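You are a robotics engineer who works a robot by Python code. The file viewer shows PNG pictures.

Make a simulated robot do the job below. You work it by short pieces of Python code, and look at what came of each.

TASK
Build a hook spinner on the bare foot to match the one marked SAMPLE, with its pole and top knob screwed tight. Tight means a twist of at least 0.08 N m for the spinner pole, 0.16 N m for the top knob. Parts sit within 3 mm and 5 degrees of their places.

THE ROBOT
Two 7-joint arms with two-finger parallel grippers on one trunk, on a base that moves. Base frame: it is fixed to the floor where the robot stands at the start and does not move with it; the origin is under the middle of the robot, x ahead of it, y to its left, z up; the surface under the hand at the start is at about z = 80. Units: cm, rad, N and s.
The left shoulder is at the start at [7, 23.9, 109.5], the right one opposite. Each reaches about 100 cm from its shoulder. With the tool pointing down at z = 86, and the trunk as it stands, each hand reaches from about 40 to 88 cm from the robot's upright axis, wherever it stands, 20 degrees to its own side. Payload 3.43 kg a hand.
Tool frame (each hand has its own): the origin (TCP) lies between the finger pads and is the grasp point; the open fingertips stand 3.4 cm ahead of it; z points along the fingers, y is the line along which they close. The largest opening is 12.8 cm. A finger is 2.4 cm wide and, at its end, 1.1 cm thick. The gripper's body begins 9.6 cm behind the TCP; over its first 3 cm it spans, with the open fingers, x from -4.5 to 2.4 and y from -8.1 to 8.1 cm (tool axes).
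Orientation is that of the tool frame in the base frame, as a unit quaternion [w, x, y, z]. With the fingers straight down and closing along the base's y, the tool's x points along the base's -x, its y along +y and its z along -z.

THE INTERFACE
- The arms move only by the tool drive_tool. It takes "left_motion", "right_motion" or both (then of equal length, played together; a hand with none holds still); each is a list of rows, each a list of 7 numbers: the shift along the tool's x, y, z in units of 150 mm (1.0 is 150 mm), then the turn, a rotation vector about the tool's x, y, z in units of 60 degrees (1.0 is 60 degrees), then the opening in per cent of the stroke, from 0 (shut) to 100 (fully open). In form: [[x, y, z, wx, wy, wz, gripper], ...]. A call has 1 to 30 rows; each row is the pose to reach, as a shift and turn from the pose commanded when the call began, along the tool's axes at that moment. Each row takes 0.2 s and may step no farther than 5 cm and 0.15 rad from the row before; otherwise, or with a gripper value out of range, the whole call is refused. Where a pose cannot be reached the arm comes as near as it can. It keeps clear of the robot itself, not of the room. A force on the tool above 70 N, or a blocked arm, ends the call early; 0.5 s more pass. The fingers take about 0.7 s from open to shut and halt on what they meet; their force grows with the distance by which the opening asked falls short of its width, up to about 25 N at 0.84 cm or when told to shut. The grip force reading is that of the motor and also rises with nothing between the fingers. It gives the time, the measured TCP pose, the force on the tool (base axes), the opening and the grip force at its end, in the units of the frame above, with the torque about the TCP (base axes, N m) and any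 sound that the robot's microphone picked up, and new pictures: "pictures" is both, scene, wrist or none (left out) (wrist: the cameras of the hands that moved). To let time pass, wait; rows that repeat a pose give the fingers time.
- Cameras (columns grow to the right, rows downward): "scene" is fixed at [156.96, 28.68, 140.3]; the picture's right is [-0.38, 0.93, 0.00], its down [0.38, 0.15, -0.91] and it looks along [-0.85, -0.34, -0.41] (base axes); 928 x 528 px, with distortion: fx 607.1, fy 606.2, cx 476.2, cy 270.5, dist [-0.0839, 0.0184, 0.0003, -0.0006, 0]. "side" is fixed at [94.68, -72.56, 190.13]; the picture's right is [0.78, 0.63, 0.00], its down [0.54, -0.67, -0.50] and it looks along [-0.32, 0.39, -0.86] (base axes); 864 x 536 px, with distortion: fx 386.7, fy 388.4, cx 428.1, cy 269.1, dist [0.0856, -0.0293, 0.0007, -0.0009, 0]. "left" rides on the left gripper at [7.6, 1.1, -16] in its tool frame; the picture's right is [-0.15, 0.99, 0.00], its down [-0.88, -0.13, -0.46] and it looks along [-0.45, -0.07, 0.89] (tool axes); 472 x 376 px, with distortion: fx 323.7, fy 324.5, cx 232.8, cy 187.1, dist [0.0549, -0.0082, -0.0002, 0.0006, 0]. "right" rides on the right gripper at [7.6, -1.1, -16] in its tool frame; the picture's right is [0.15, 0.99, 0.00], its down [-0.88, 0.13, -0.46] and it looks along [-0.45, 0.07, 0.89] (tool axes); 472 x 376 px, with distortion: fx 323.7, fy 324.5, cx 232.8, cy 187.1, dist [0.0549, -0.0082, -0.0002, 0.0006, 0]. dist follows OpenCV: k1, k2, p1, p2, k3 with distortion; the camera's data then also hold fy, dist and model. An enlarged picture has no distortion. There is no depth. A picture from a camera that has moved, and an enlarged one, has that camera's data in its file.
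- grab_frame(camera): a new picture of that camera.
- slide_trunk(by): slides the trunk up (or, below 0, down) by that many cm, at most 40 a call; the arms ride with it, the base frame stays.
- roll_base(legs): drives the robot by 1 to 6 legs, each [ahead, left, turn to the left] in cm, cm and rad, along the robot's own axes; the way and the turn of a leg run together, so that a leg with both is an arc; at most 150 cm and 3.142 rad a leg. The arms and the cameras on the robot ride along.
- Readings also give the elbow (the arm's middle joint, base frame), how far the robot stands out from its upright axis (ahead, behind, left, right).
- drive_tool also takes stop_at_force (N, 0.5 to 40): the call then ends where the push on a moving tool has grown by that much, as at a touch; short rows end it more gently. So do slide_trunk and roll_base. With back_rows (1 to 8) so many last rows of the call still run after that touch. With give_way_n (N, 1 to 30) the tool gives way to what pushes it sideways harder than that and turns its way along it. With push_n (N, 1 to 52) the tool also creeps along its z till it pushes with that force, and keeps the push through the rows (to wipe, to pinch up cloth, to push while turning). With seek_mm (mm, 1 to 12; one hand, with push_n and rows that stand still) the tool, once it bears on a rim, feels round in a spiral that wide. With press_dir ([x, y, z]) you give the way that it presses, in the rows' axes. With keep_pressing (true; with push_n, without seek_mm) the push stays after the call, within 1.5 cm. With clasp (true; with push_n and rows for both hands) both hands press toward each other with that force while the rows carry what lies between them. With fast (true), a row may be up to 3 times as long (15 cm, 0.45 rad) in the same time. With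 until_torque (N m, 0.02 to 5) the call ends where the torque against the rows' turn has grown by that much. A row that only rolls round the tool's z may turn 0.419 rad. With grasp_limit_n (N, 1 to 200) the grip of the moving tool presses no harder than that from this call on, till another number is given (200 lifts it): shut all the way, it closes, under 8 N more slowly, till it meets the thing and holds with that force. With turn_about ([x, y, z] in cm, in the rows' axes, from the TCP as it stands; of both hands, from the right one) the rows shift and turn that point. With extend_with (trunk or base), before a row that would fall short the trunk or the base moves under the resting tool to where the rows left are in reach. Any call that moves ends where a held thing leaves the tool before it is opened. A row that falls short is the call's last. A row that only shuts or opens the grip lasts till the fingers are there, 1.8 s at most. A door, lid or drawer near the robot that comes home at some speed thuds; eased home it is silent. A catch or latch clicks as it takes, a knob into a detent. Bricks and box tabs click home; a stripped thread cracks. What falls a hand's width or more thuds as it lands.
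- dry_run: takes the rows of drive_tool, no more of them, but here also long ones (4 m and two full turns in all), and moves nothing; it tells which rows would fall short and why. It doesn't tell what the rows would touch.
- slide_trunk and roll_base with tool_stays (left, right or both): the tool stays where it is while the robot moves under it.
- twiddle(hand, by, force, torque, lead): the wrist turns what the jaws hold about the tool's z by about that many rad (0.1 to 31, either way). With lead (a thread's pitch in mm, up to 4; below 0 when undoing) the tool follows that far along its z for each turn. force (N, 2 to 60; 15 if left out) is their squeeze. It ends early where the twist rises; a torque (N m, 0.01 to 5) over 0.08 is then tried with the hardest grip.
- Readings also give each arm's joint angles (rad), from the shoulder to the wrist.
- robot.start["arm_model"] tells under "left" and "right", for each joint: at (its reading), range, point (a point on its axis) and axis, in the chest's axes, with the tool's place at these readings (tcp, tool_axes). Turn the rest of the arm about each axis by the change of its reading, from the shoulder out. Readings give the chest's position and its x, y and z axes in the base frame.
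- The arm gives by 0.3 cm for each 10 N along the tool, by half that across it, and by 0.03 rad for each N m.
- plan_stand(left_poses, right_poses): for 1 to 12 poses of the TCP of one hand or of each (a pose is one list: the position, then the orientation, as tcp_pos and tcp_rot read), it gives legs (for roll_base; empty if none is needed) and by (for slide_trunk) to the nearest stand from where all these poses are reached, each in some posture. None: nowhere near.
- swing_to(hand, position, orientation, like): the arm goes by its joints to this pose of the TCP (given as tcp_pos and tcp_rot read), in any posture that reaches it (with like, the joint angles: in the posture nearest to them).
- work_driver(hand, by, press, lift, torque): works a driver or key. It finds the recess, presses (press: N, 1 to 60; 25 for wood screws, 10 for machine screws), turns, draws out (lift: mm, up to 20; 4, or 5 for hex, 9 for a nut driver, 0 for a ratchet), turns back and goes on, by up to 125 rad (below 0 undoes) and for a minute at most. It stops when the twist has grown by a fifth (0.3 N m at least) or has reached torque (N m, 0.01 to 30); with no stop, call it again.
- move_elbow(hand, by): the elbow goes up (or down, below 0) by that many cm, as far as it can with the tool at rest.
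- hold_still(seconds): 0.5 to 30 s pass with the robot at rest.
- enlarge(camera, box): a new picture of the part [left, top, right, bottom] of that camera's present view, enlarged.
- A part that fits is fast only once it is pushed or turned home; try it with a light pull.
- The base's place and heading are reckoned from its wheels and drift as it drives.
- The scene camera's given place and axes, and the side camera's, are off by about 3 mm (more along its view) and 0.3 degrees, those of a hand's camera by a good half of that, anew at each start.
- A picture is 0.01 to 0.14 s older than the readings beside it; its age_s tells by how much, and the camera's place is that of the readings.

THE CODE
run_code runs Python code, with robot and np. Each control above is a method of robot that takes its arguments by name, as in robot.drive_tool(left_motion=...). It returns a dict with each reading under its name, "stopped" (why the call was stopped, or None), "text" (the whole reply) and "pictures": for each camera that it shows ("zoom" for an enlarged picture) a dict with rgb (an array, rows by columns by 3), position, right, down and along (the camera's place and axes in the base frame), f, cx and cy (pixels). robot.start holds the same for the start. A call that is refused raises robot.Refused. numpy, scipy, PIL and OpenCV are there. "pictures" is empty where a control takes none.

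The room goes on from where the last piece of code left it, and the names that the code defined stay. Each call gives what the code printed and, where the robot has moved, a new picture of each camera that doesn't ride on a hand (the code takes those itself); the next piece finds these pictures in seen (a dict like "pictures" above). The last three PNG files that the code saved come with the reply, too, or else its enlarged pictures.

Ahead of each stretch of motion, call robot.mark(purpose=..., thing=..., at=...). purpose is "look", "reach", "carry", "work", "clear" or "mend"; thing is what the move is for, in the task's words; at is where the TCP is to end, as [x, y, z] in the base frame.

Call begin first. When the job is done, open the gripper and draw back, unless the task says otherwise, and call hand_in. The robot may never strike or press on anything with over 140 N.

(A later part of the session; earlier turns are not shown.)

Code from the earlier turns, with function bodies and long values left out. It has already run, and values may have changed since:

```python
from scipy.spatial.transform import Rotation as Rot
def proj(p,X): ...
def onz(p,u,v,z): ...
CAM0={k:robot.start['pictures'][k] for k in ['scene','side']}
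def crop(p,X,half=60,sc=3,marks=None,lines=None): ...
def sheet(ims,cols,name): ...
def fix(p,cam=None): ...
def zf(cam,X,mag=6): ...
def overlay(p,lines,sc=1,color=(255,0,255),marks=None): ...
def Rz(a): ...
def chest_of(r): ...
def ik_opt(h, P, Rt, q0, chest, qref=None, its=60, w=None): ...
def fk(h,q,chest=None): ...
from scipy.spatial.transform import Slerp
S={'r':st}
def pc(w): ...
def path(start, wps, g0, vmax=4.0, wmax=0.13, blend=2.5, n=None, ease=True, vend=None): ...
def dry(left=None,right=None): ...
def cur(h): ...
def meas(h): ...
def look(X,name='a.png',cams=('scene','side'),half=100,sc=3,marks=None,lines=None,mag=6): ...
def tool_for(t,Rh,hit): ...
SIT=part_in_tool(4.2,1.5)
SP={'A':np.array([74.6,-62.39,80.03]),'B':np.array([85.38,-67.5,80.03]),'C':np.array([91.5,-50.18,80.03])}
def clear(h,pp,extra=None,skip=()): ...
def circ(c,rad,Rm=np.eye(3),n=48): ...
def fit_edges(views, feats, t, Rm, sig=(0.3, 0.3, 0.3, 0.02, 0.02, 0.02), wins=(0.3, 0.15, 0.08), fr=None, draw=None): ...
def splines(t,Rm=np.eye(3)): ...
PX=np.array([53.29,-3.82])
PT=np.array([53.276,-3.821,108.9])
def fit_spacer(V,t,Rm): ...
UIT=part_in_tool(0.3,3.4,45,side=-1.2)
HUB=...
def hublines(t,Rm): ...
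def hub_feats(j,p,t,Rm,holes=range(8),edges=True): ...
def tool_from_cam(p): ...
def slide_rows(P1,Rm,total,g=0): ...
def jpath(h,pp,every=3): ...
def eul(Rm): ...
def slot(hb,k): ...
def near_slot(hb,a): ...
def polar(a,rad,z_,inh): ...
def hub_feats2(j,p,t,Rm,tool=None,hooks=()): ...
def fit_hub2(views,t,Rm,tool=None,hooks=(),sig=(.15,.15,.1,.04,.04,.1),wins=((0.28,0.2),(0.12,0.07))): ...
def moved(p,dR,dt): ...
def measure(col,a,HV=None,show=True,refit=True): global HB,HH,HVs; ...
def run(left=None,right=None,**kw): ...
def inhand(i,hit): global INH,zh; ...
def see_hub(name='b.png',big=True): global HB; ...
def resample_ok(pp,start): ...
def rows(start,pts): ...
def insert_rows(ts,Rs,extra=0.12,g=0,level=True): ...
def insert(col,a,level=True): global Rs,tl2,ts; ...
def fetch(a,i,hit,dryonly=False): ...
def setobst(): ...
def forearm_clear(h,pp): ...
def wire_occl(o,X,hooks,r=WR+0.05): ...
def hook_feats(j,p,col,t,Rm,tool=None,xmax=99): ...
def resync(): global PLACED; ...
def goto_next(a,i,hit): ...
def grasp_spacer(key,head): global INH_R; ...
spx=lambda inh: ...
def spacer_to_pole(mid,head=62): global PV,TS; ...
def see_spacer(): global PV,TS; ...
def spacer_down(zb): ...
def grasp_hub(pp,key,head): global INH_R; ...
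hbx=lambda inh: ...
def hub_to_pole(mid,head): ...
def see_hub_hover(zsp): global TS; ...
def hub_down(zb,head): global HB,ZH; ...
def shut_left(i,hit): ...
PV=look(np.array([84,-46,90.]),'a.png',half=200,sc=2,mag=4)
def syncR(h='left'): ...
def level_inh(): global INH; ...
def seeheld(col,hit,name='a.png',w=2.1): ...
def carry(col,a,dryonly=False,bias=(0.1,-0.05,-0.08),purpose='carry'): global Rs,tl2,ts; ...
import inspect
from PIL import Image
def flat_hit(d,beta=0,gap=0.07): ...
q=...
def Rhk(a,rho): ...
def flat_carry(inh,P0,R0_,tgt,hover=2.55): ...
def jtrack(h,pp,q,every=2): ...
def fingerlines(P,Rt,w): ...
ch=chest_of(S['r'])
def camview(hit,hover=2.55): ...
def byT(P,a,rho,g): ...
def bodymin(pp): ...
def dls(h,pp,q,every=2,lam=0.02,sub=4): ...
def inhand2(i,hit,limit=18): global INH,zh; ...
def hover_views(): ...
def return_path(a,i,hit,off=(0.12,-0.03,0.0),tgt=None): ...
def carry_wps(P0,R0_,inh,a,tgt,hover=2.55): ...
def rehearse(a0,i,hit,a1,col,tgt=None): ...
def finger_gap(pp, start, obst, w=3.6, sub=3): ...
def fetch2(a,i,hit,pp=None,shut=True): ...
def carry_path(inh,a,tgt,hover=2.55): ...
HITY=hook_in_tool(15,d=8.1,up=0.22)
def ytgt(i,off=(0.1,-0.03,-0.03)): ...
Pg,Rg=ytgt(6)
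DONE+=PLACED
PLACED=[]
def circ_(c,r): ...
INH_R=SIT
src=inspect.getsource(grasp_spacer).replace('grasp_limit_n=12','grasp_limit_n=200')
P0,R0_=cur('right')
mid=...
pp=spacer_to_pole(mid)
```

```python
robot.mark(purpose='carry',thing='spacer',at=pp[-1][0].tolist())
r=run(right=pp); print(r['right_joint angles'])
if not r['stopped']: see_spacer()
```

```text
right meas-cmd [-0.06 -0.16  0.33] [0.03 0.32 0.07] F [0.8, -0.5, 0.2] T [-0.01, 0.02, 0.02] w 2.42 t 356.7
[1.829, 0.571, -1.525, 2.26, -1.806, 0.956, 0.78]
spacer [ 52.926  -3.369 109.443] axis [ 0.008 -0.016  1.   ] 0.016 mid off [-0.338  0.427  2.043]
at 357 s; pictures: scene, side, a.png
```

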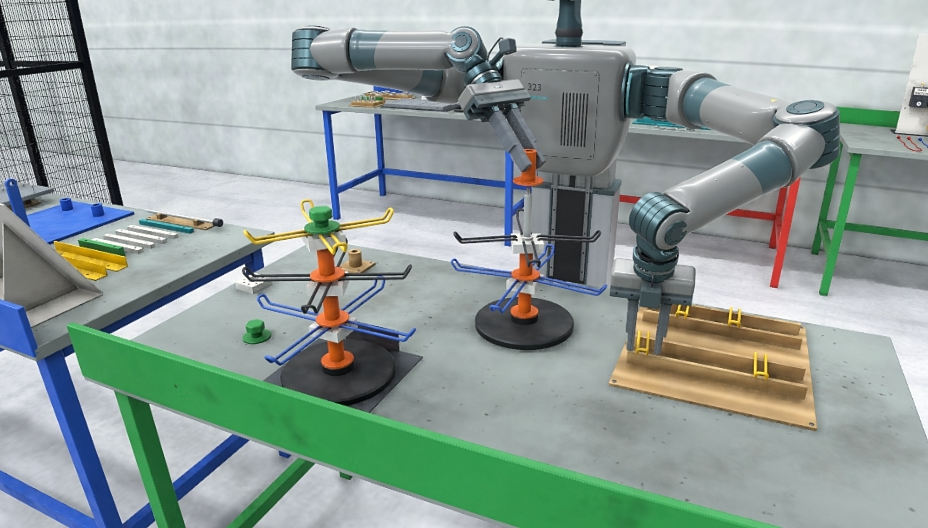

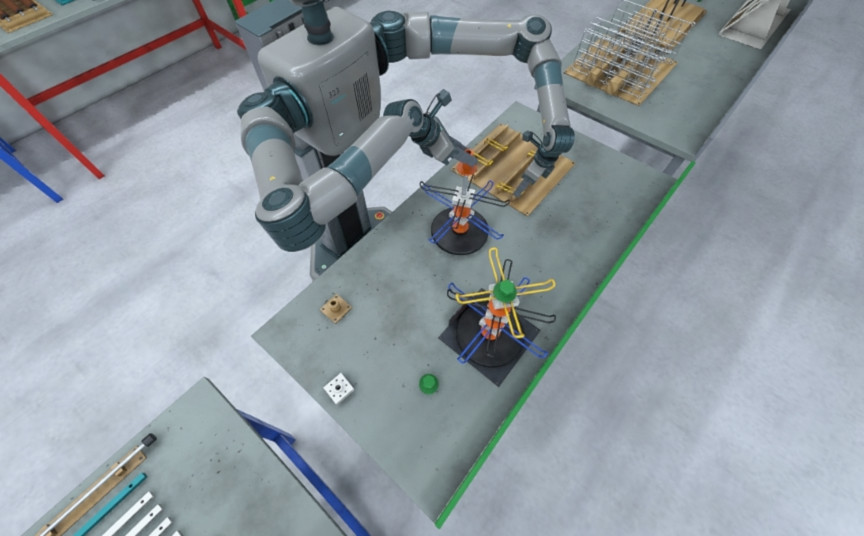

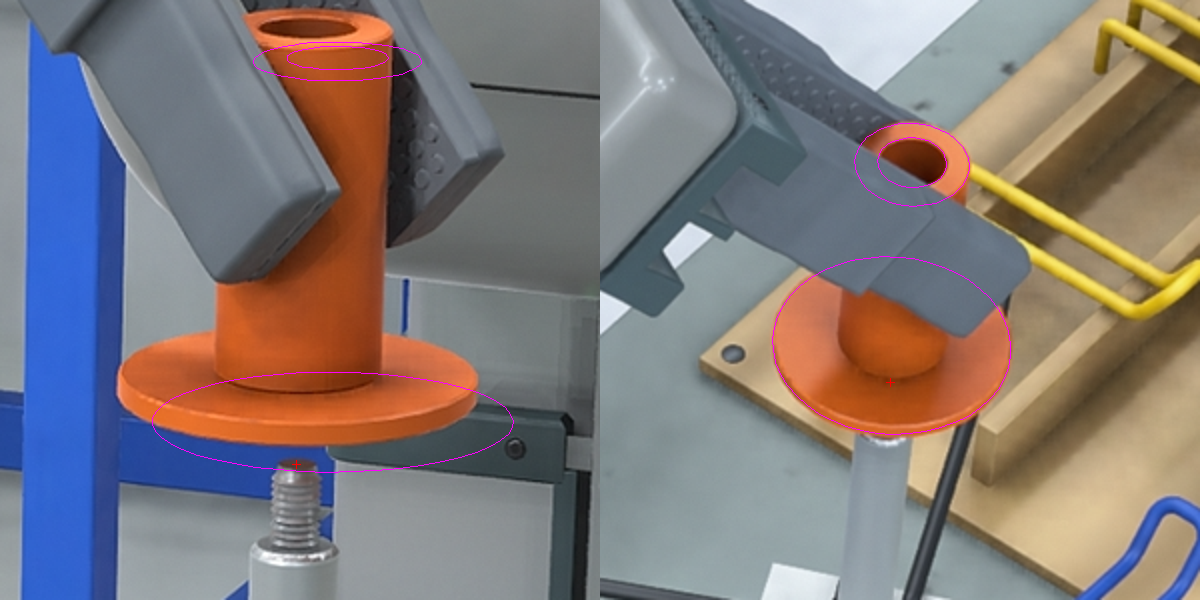

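```python
t,Rm=np.r_[PT[:2]+[0.0,0.0],110.05],TS[1]*0+Rz(np.radians(62))
for k in range(3): t,Rm,n,e=fit_spacer(PV,t,Rm); print(t,Rm[:,2],n,e)
print('mid off',t+Rm@[0,0,1.5]-PT); TS=(t,Rm)
sheet([crop(PV[c],np.r_[PX,111.5],150,2,lines=splines(t,Rm),marks=[PT])[0] for c in ('scene','side')],2,'a.png')
```

```text
[ 53.206  -3.861 109.967] [ 0.009 -0.006  1.   ] [48, 40, 21, 14, 1, 14, 35, 40, 13, 16, 1, 3] 0.024
[ 53.206  -3.861 109.967] [ 0.009 -0.006  1.   ] [48, 40, 21, 14, 1, 14, 35, 40, 13, 16, 1, 3] 0.024
[ 53.206  -3.861 109.967] [ 0.009 -0.006  1.   ] [48, 40, 21, 14, 1, 14, 35, 40, 13, 16, 1, 3] 0.023
mid off [-0.057 -0.049  2.567]
at 357 s; pictures: a.png
```

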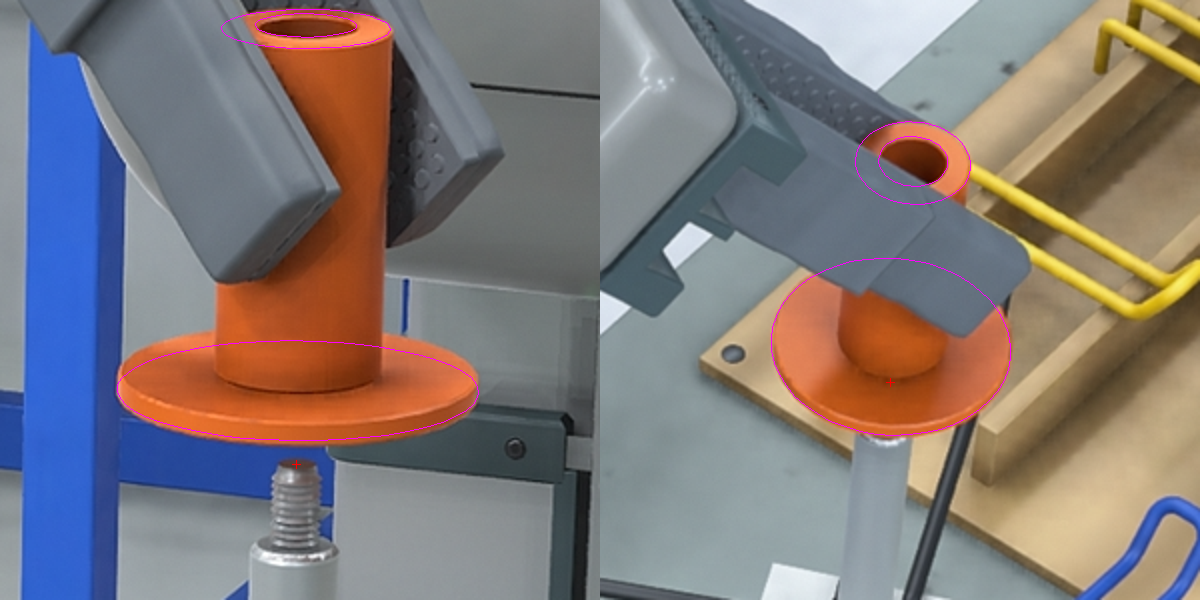

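```python
spacer_down(99.4)
```

```text
clearance {'sample': (18.9, 0), 'pole': (1.0, 0), 'built': (1.9, 0), 'knob': (47.9, 0), 'hub2': (2.4, 0)} lowest 100.92 rows 1
every row is in reach
STOP stopped in row 12 (right hand): the force on the tool changed by as much as was asked; the commanded pose now lies on the row's line, as far along as the tool got
right meas-cmd [-0.03 -0.11  0.  ] [-0.11  0.36  0.06] F [-0.4, 0.0, 0.7] T [-0.02, 0.0, 0.04] w 2.42 t 362.1
spacer [53.244 -3.796 99.364] [0.02  0.003 1.   ] 0.02
at 362 s; pictures: scene, side, a.png
```

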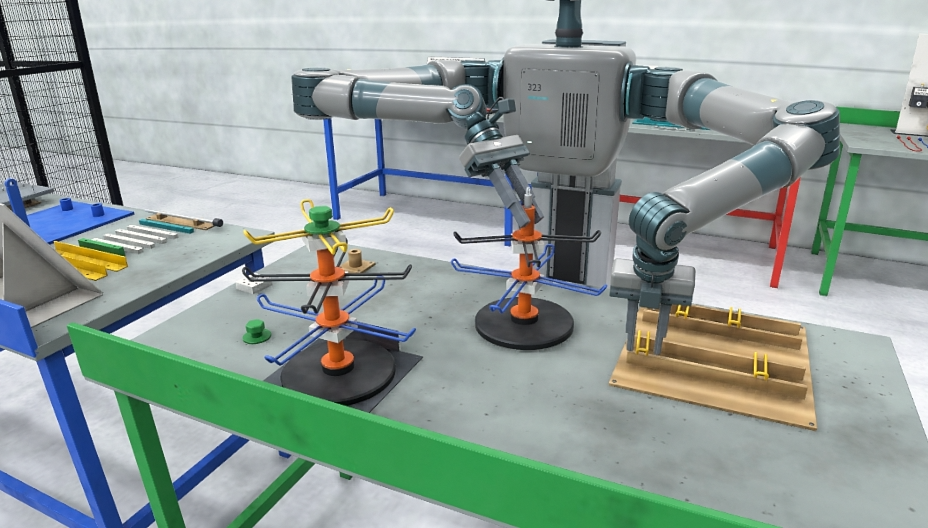

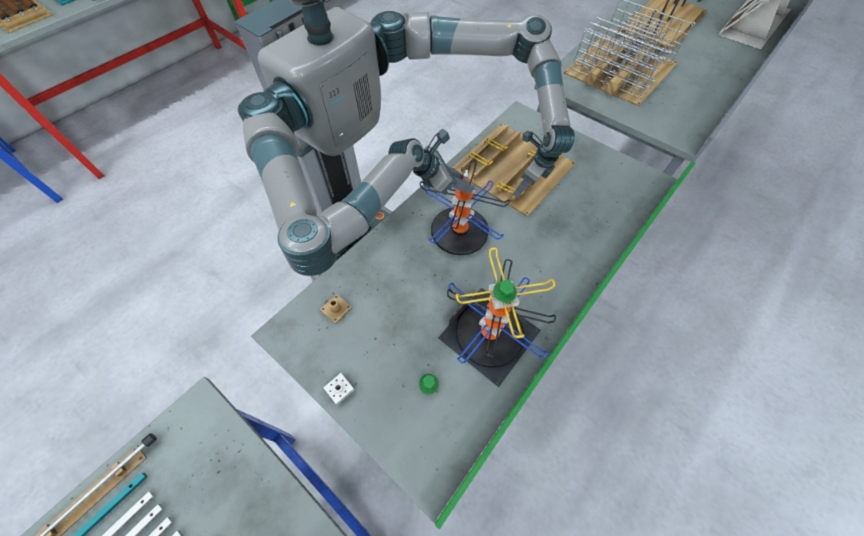

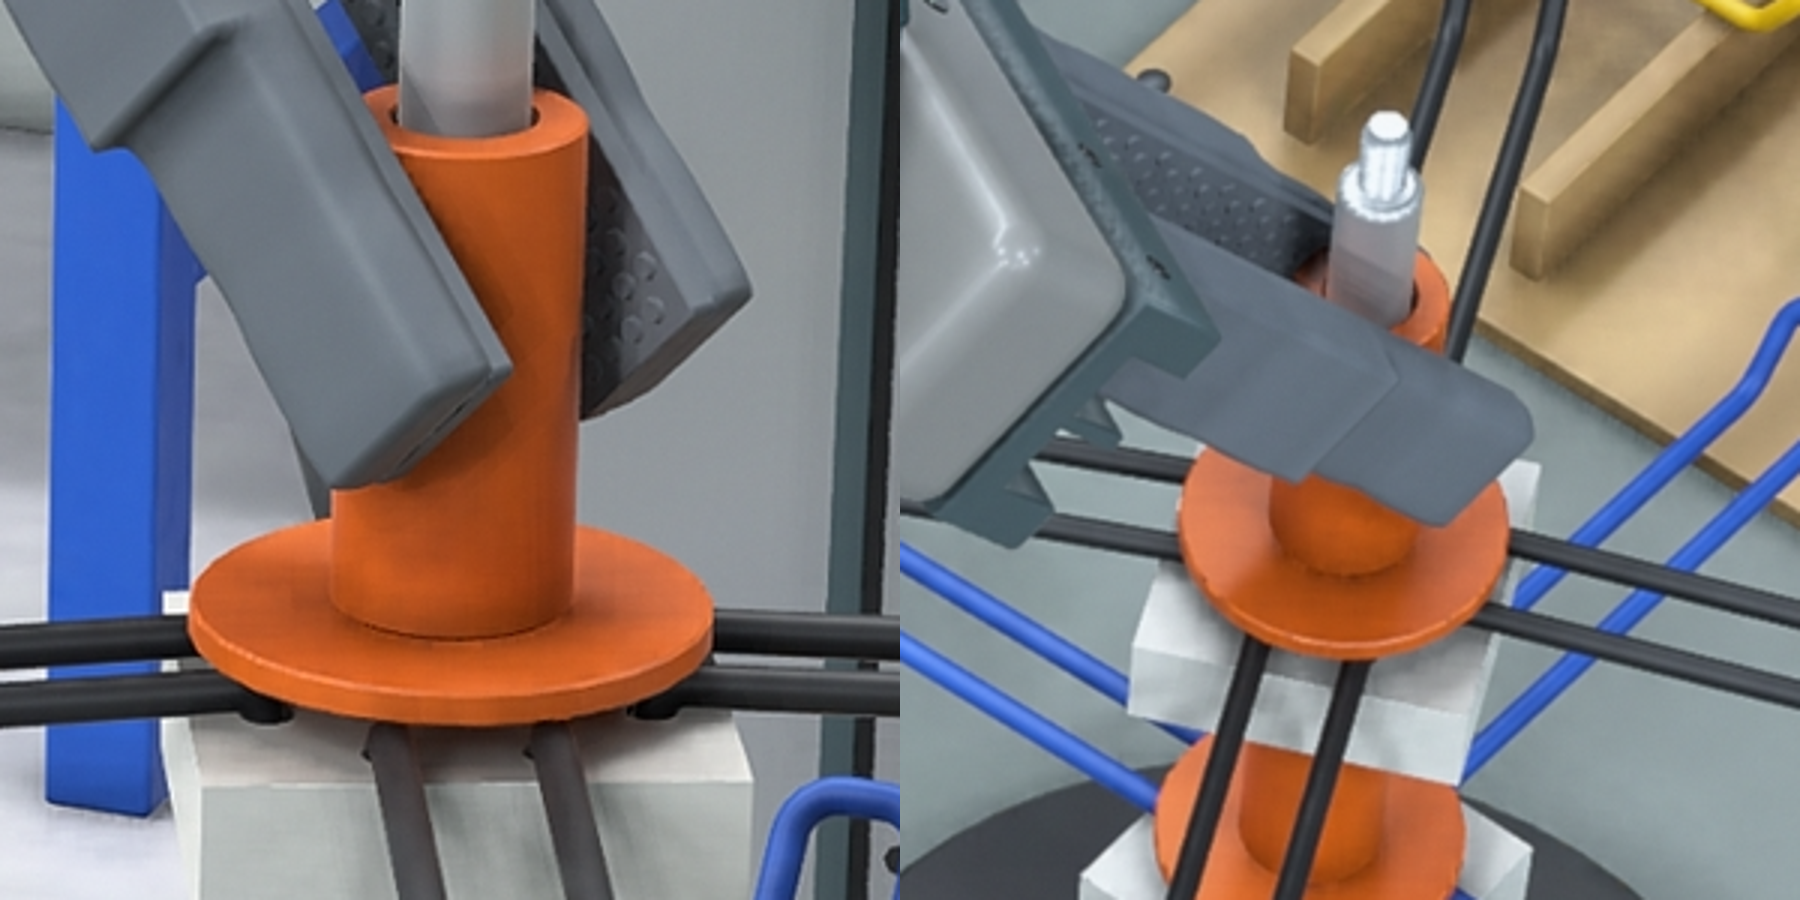

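```python
th,Rh=HUB['2'][0],Rz(np.radians(81.8))
V=look(th+[0,0,1],'a.png',half=120,sc=3,lines=hublines(th,Rh))
print(UIT,np.degrees(np.arccos(-(UIT[1].T)[2,2])))
P0,R0_=cur('right'); Pg,Rg=tool_for(th,Rh,UIT); print(Pg,P0)
Rmid=Slerp([0,1],Rot.from_matrix([R0_,Rg]))(0.5).as_matrix()
W=[(P0-R0_[:,2]*6.5,R0_,pc(4.6)),(np.array([54.,-38,103]),Rmid,pc(7.6)),(Pg+[0,-0.5,6.5],Rg,pc(7.8)),(Pg,Rg,pc(7.8))]
pp=path((P0+[0,0,0.1],R0_),W,pc(4.2),vmax=4.2,wmax=0.14,blend=1.8); clear('right',pp); print(resample_ok(pp,cur('right'))); d=dry(right=pp)
print([p[0].round(1).tolist() for p in pp[::2]])
```

```text
(array([-1.412,  0.   ,  3.612]), array([[ 0.707, -0.   ,  0.707],
       [-0.   , -1.   ,  0.   ],
       [ 0.707, -0.   , -0.707]])) 45.00000000000001
[ 59.188 -69.21   83.583] [ 52.901  -4.655 104.77 ]
clearance {'sample': (10.7, 9), 'pole': (2.1, 0), 'built': (3.5, 0), 'knob': (17.0, 14), 'hub2': (3.7, 0)} lowest 80.33 rows 21
(np.float64(4.082291175738441), 0.023397416847574314)
every row is in reach
[[52.5, -5.4, 105.7], [51.0, -10.5, 108.9], [51.8, -18.4, 107.3], [52.7, -26.3, 105.5], [53.6, -34.3, 103.8], [54.6, -42.0, 101.4], [55.9, -49.4, 98.3], [57.1, -56.9, 95.3], [58.3, -64.4, 92.2], [59.2, -69.5, 87.7], [59.2, -69.2, 83.6]]
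at 362 s; pictures: scene, side, a.png
```

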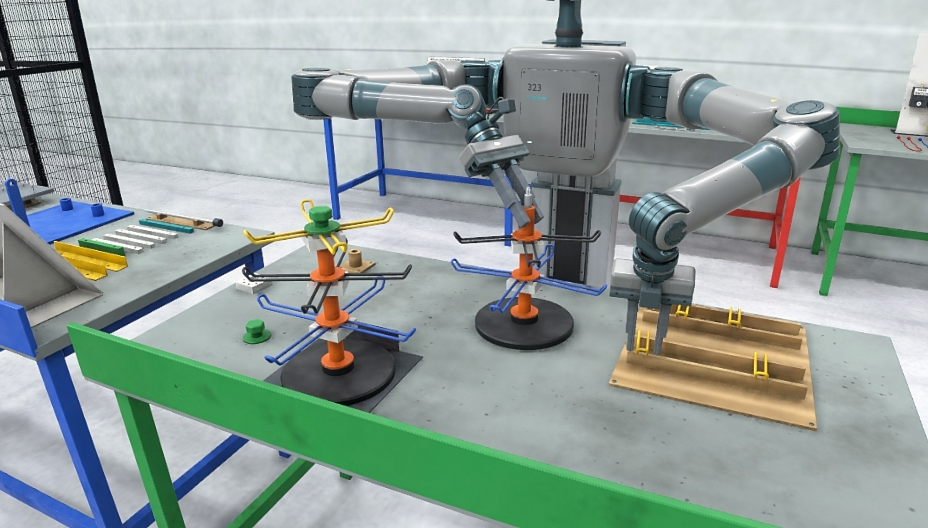

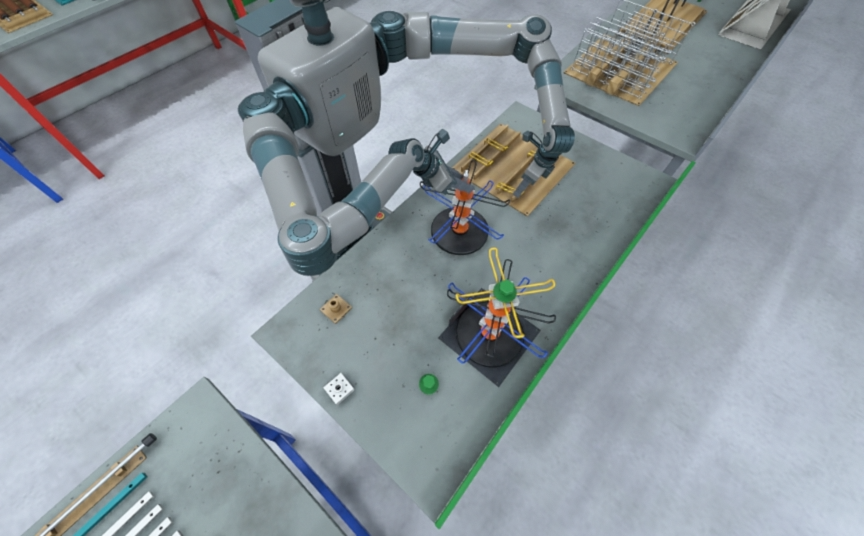

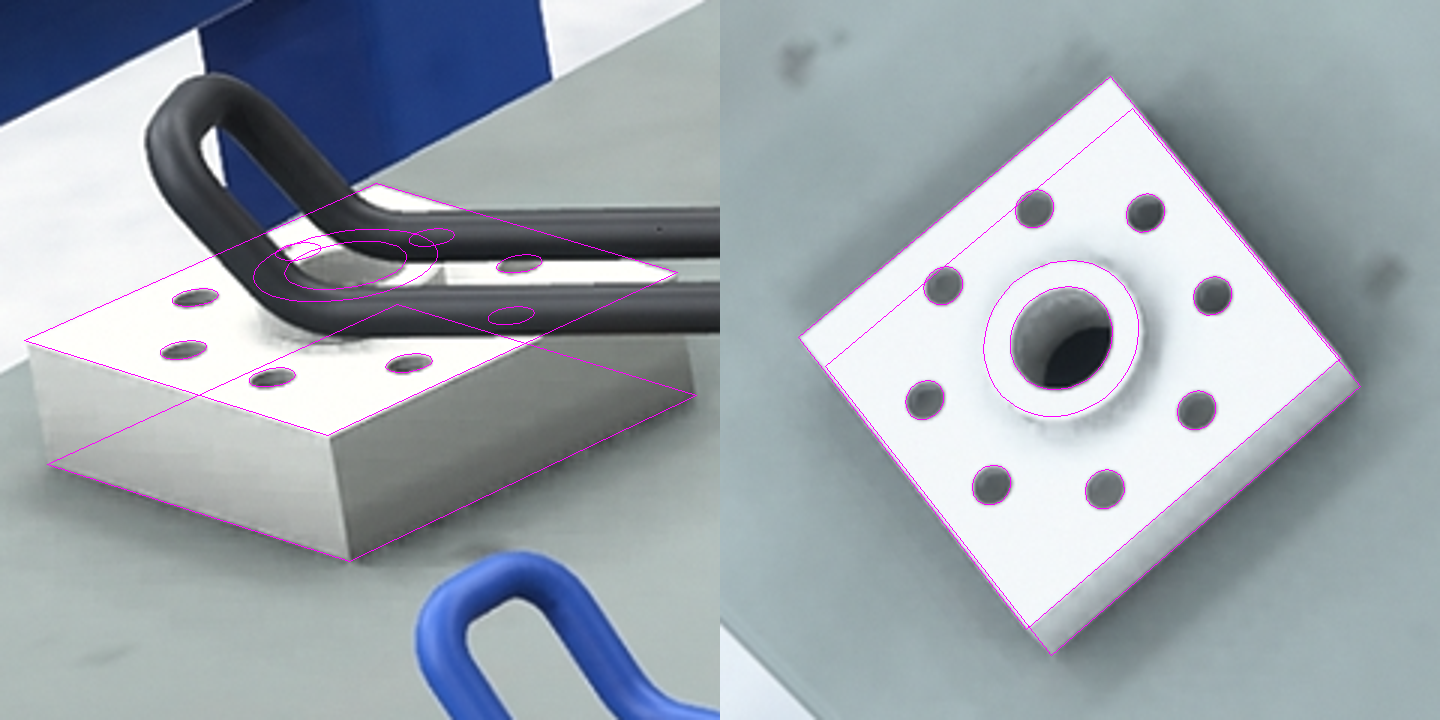

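```python
base=fix(CAM0['side'],'side')
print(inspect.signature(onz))
for uv in ((205,378),(150,440),(300,490),(345,535),(252,337),(438,528)): print(uv,np.round(onz(base,np.array(uv,float),80.0),1))
ch=chest_of(S['r']); q=np.array(S['r']['right_joint angles'])
for P,Rm,g in pp[::2]+pp[-1:]: q=ik_opt('right',P,Rm,q,ch,its=25)[0]
print(fk('right',q,ch)[2].round(0),q.round(2))
```

```text
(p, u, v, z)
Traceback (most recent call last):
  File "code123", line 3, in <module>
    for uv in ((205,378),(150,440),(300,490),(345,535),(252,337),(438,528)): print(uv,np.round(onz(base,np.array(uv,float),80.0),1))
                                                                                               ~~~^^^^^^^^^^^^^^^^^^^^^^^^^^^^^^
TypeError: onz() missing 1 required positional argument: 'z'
at 362 s; pictures: none, as the robot has not moved
```

```python
for uv in ((205,378),(150,440),(300,490),(345,535),(252,337),(438,528)): print(uv,np.round(onz(base,uv[0],uv[1],80.0),1))
ch=chest_of(S['r']); q=np.array(S['r']['right_joint angles'])
for P,Rm,g in pp[::2]+pp[-1:]: q=ik_opt('right',P,Rm,q,ch,its=25)[0]
print(fk('right',q,ch)[2].round(0),q.round(2))
```

```text
(205, 378) [ 28.1 -88.2  80. ]
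(150, 440) [  30.9 -105.5   80. ]
(300, 490) [ 68.9 -89.8  80. ]
(345, 535) [ 83.7 -89.2  80. ]
(252, 337) [ 28.5 -72.9  80. ]
(438, 528) [ 99.7 -74.9  80. ]
[[  9. -25. 121.]
 [  9. -33. 121.]
 [ 14. -44. 119.]
 [ 29. -70. 112.]
 [ 37. -77. 108.]
 [ 57. -86. 100.]
 [ 57. -82.  96.]] [ 1.09  1.09 -1.43  0.7  -0.74  1.52 -2.01]
at 362 s; pictures: none, as the robot has not moved
```

```python
import linecache
def grasp_hub2(pp,key):
    global INH_R
    P0,R0_=cur('right')
    robot.mark(purpose='clear',thing='spacer',at=P0.tolist())
    r=run(right=[(P0+[0,0,0.1],R0_,pc(4.2))])
    robot.mark(purpose='reach',thing='hub',at=pp[-1][0].tolist())
    r=run(right=pp+[(pp[-1][0],pp[-1][1],0)],grasp_limit_n=200); print('grip',r['right_grip_force'],r['right_joint angles'])
    z=zf('right',HUB[key][0]+[0,0,1.8],2.2); P,Rt=tool_from_cam(z); t,Rm=P+Rt@UIT[0],Rt@UIT[1]
    t,Rm,n,e=fit_edges([z],hub_feats(0,z,t,Rm),t,Rm,sig=(.3,.3,.3,.01,.01,.05),wins=(0.28,0.2,0.1,0.06)); INH_R=(Rt.T@(t-P),UIT[1])
    print(t,eul(Rm),n,e,'in tool',INH_R[0],UIT[0],eul(UIT[1].T@Rt.T@Rm)); overlay(z,hublines(t,Rm),2).save('c.png')
grasp_hub2(pp,'2')
P0,R0_=cur('right')
mid=[(P0+[0,0.3,6],R0_,0),(np.array([54.,-38,106]),Rz(np.radians(-19))@R0_,0)]
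pp=hub_to_pole(mid,48.2); jpath('right',pp,4)
```

```text
right meas-cmd [ 0.08 -0.18  0.08] [-0.02  0.41  0.1 ] F [-0.1, -0.3, -0.2] T [-0.04, 0.03, 0.03] w 4.22 t 362.8
right meas-cmd [-0.12 -0.14  0.03] [ 0.15  0.35 -0.08] F [-0.4, -0.4, 0.6] T [-0.01, 0.0, 0.02] w 5.79 t 369.0
grip 25.2 [1.159, 1.11, -1.595, 0.721, -0.632, 1.48, -2.04]
[ 59.359 -67.404  80.037] [81.8  -0.31  0.4 ] [16, 16, 16, 16, 16, 16, 16, 16, 32] 0.003 in tool [-1.236 -0.019  3.639] [-1.412  0.     3.612] [-0.01 -0.06  0.05]
clearance {'sample': (11.5, 11), 'pole': (1.3, 22), 'built': (9.2, 15), 'knob': (16.9, 4), 'hub2': (10.9, 22)} lowest 81.45 rows 23
(np.float64(3.7258469945518704), 0.03492036586012528)
every row is in reach
[[52.6, -17.4, 113.7], [52.3, -13.9, 114.9], [52.2, -10.3, 115.5], [52.2, -6.8, 115.3], [52.2, -5.3, 114.0], [52.2, -5.1, 113.0]]
[[  1.21   1.22  -1.47   0.97  -0.75   1.45  -1.84   0.   115.8 ]
 [  1.34   1.41  -1.52   1.64  -0.86   1.08  -1.3    0.   119.71]
 [  1.44   1.41  -1.45   2.08  -1.18   0.89  -0.62   0.   120.86]
 [  1.52   1.17  -1.35   2.35  -1.63   0.94   0.23   0.01 121.57]
 [  1.62   0.73  -1.27   2.41  -1.9    1.24   0.89   0.01 124.33]
 [  1.58   0.47  -1.31   2.35  -2.06   1.35   1.07   0.01 123.09]]
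at 369 s; pictures: scene, side, c.png
```

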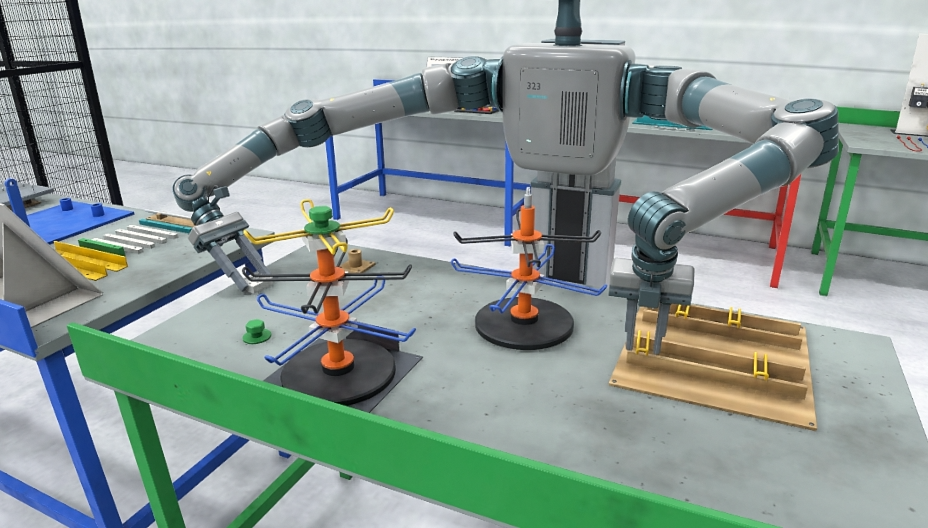

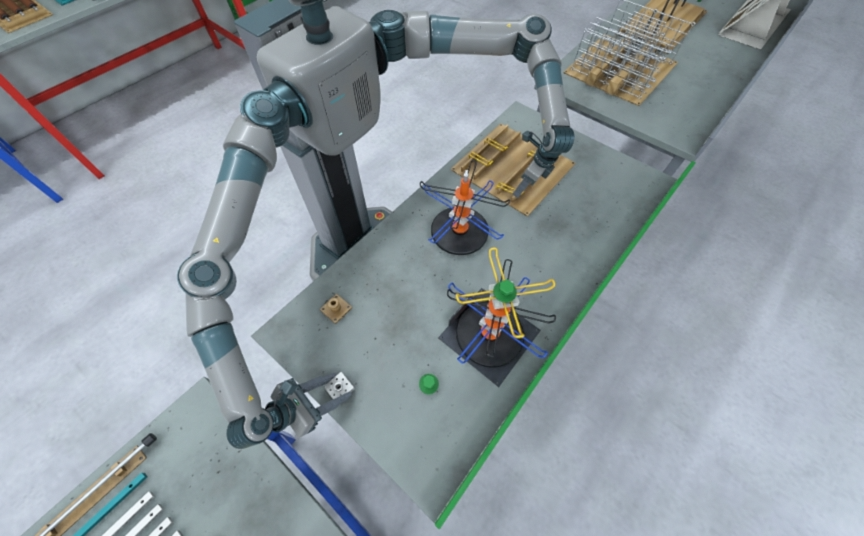

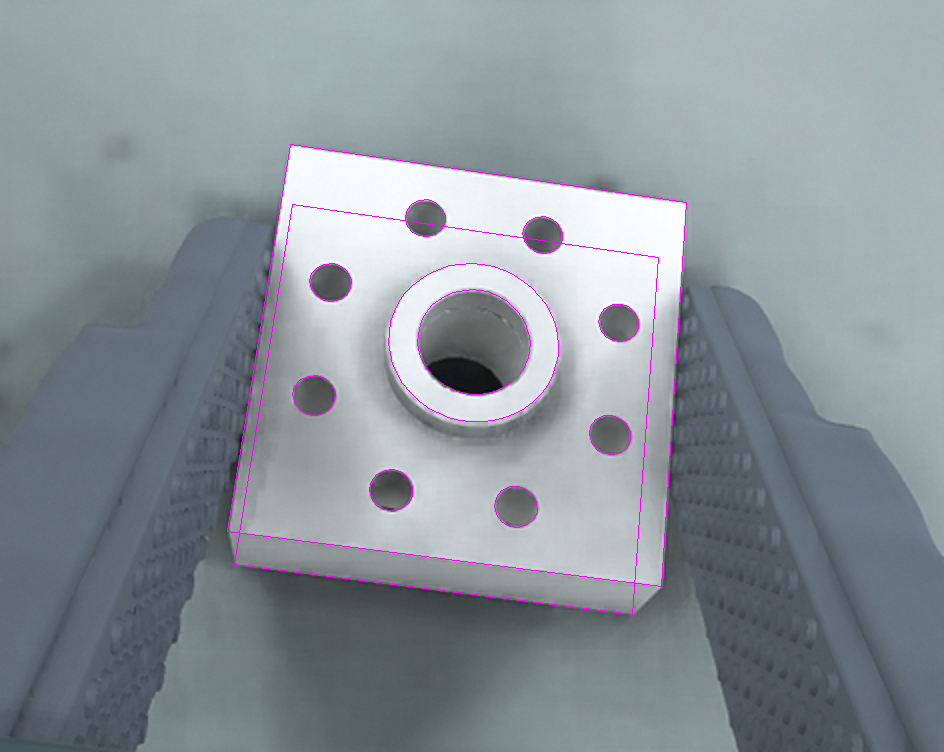

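```python
robot.mark(purpose='carry',thing='hub',at=pp[-1][0].tolist())
r=run(right=pp); print(r['right_joint angles'])
if not r['stopped']: see_hub_hover(99.37)
```

```text
right meas-cmd [-0.12 -0.17  0.01] [0.04 0.27 0.2 ] F [-0.8, 0.7, -0.9] T [0.02, 0.0, -0.03] w 5.79 t 374.8
[1.826, 0.508, -1.562, 2.363, -2.04, 1.131, 1.197]
in tool [-1.255 -0.019  3.656] was [-1.236 -0.019  3.639] 0.005 by cmd [ 53.326  -3.821 109.6  ]
by the spacer below [ 53.21   -3.988 109.654] [28] 0.018
by stains [ 53.161  -3.949 109.618] [48.45  0.05  0.3 ]
with fixed cameras [ 53.171  -3.997 109.626] 127 0.007 off [-0.105 -0.176  0.726]
at 375 s; pictures: scene, side
```

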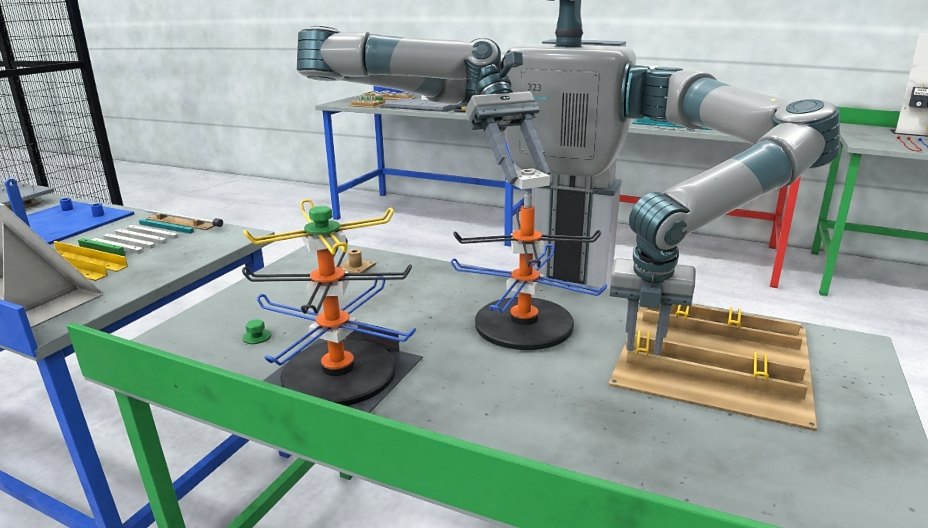

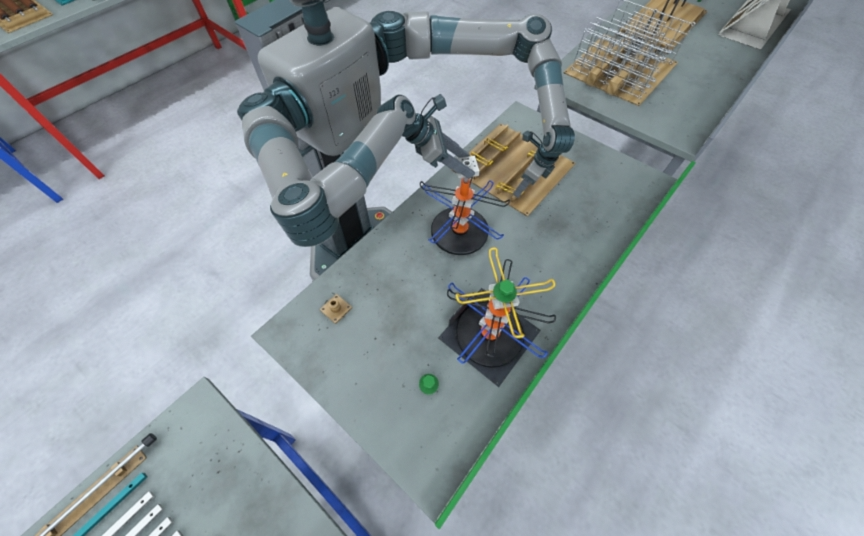

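```python
hub_down(105.17,48.3); print(S['r']['right_wrist_force'])
```

```text
clearance {'sample': (22.0, 0), 'pole': (1.0, 0), 'built': (6.0, 0), 'knob': (51.4, 0), 'hub2': (6.3, 0)} lowest 104.99 rows 1
every row is in reach
right meas-cmd [-0.08 -0.14  0.39] [ 0.15 -0.08  0.29] F [0.5, -0.7, 5.3] T [-0.02, -0.11, -0.02] w 5.79 t 377.4
[0.5, -0.7, 5.3]
at 377 s; pictures: scene, side, b.png
```

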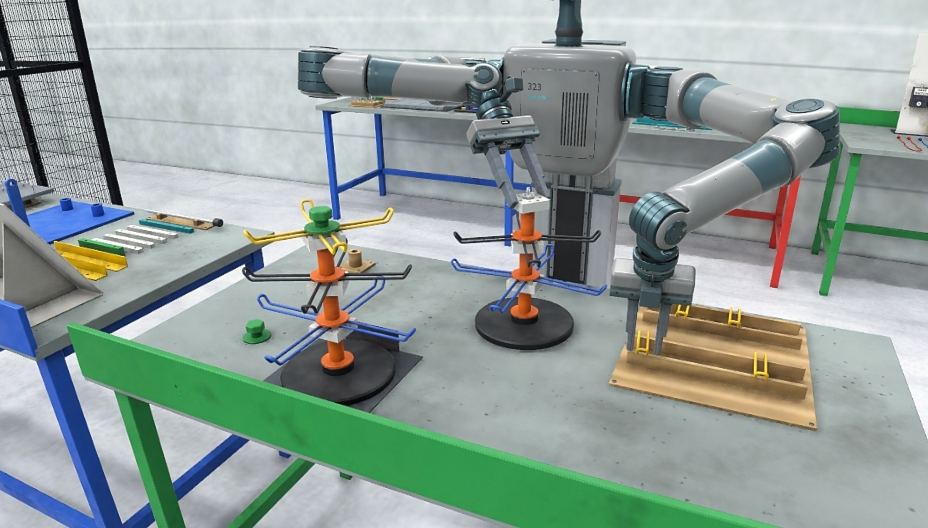

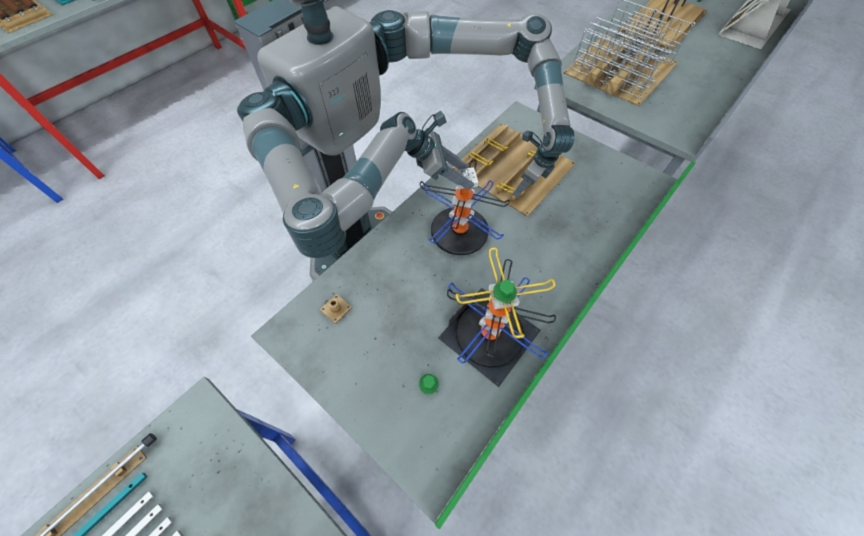

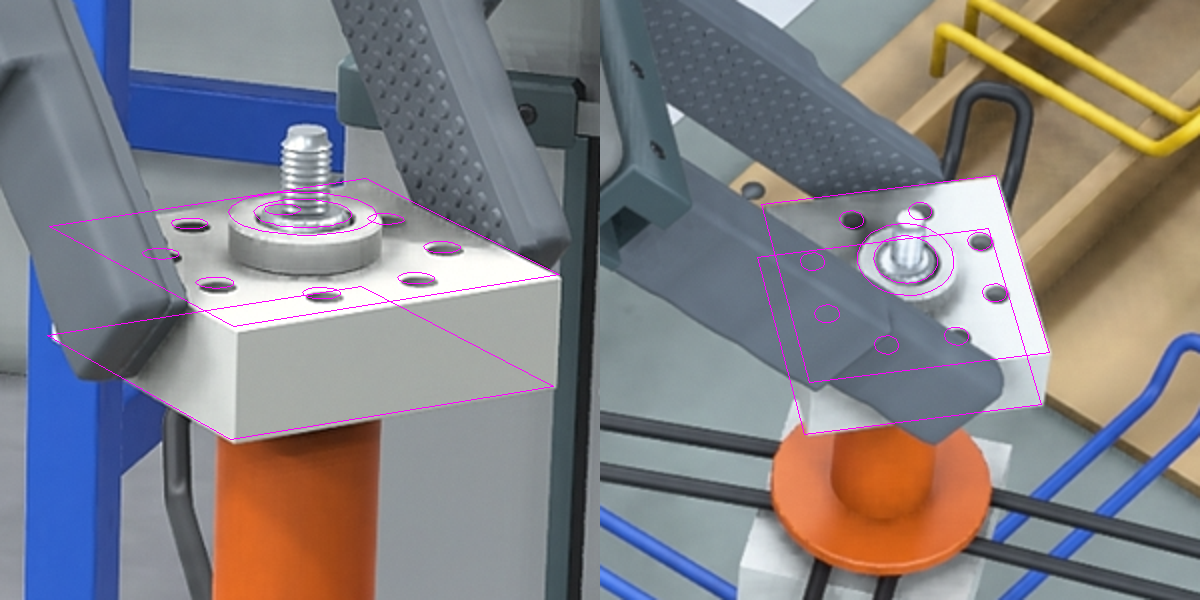

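```python
KN=np.array([77.73,-51.16,80.03])
V=look(KN+[0,0,2],'a.png',half=110,sc=4,lines=[circ(KN+[0,0,0.3],2.8),circ(KN+[0,0,3.17],1.6)],marks=[KN+[0,0,3.17]])
# top view rectified on the head's top face
def rect(p,c,z,half=2.6,n=520):
    g=np.linspace(-half,half,n); X,Y=np.meshgrid(g,-g); W=np.c_[c[0]+X.ravel(),c[1]+Y.ravel(),np.full(X.size,z)]
    uv=proj(p,W).astype(np.float32); import cv2
    return cv2.remap(p['rgb'],uv[:,0].reshape(n,n),uv[:,1].reshape(n,n),cv2.INTER_CUBIC)
from PIL import ImageDraw
ims=[]
SK=np.array([82.63,-28.49,110.75])
for p,c,z in ((V['side'],KN,83.2),(V['scene'],KN,83.2),(zf('side',SK),SK,110.75)):
    im=Image.fromarray(rect(p,c,z)); dr=ImageDraw.Draw(im); dr.line([(250,260),(270,260)],fill=(255,0,0)); dr.line([(260,250),(260,270)],fill=(255,0,0)); ims.append(im)
sheet(ims,3,'b.png')
```

```text
at 377 s; pictures: a.png, b.png
```

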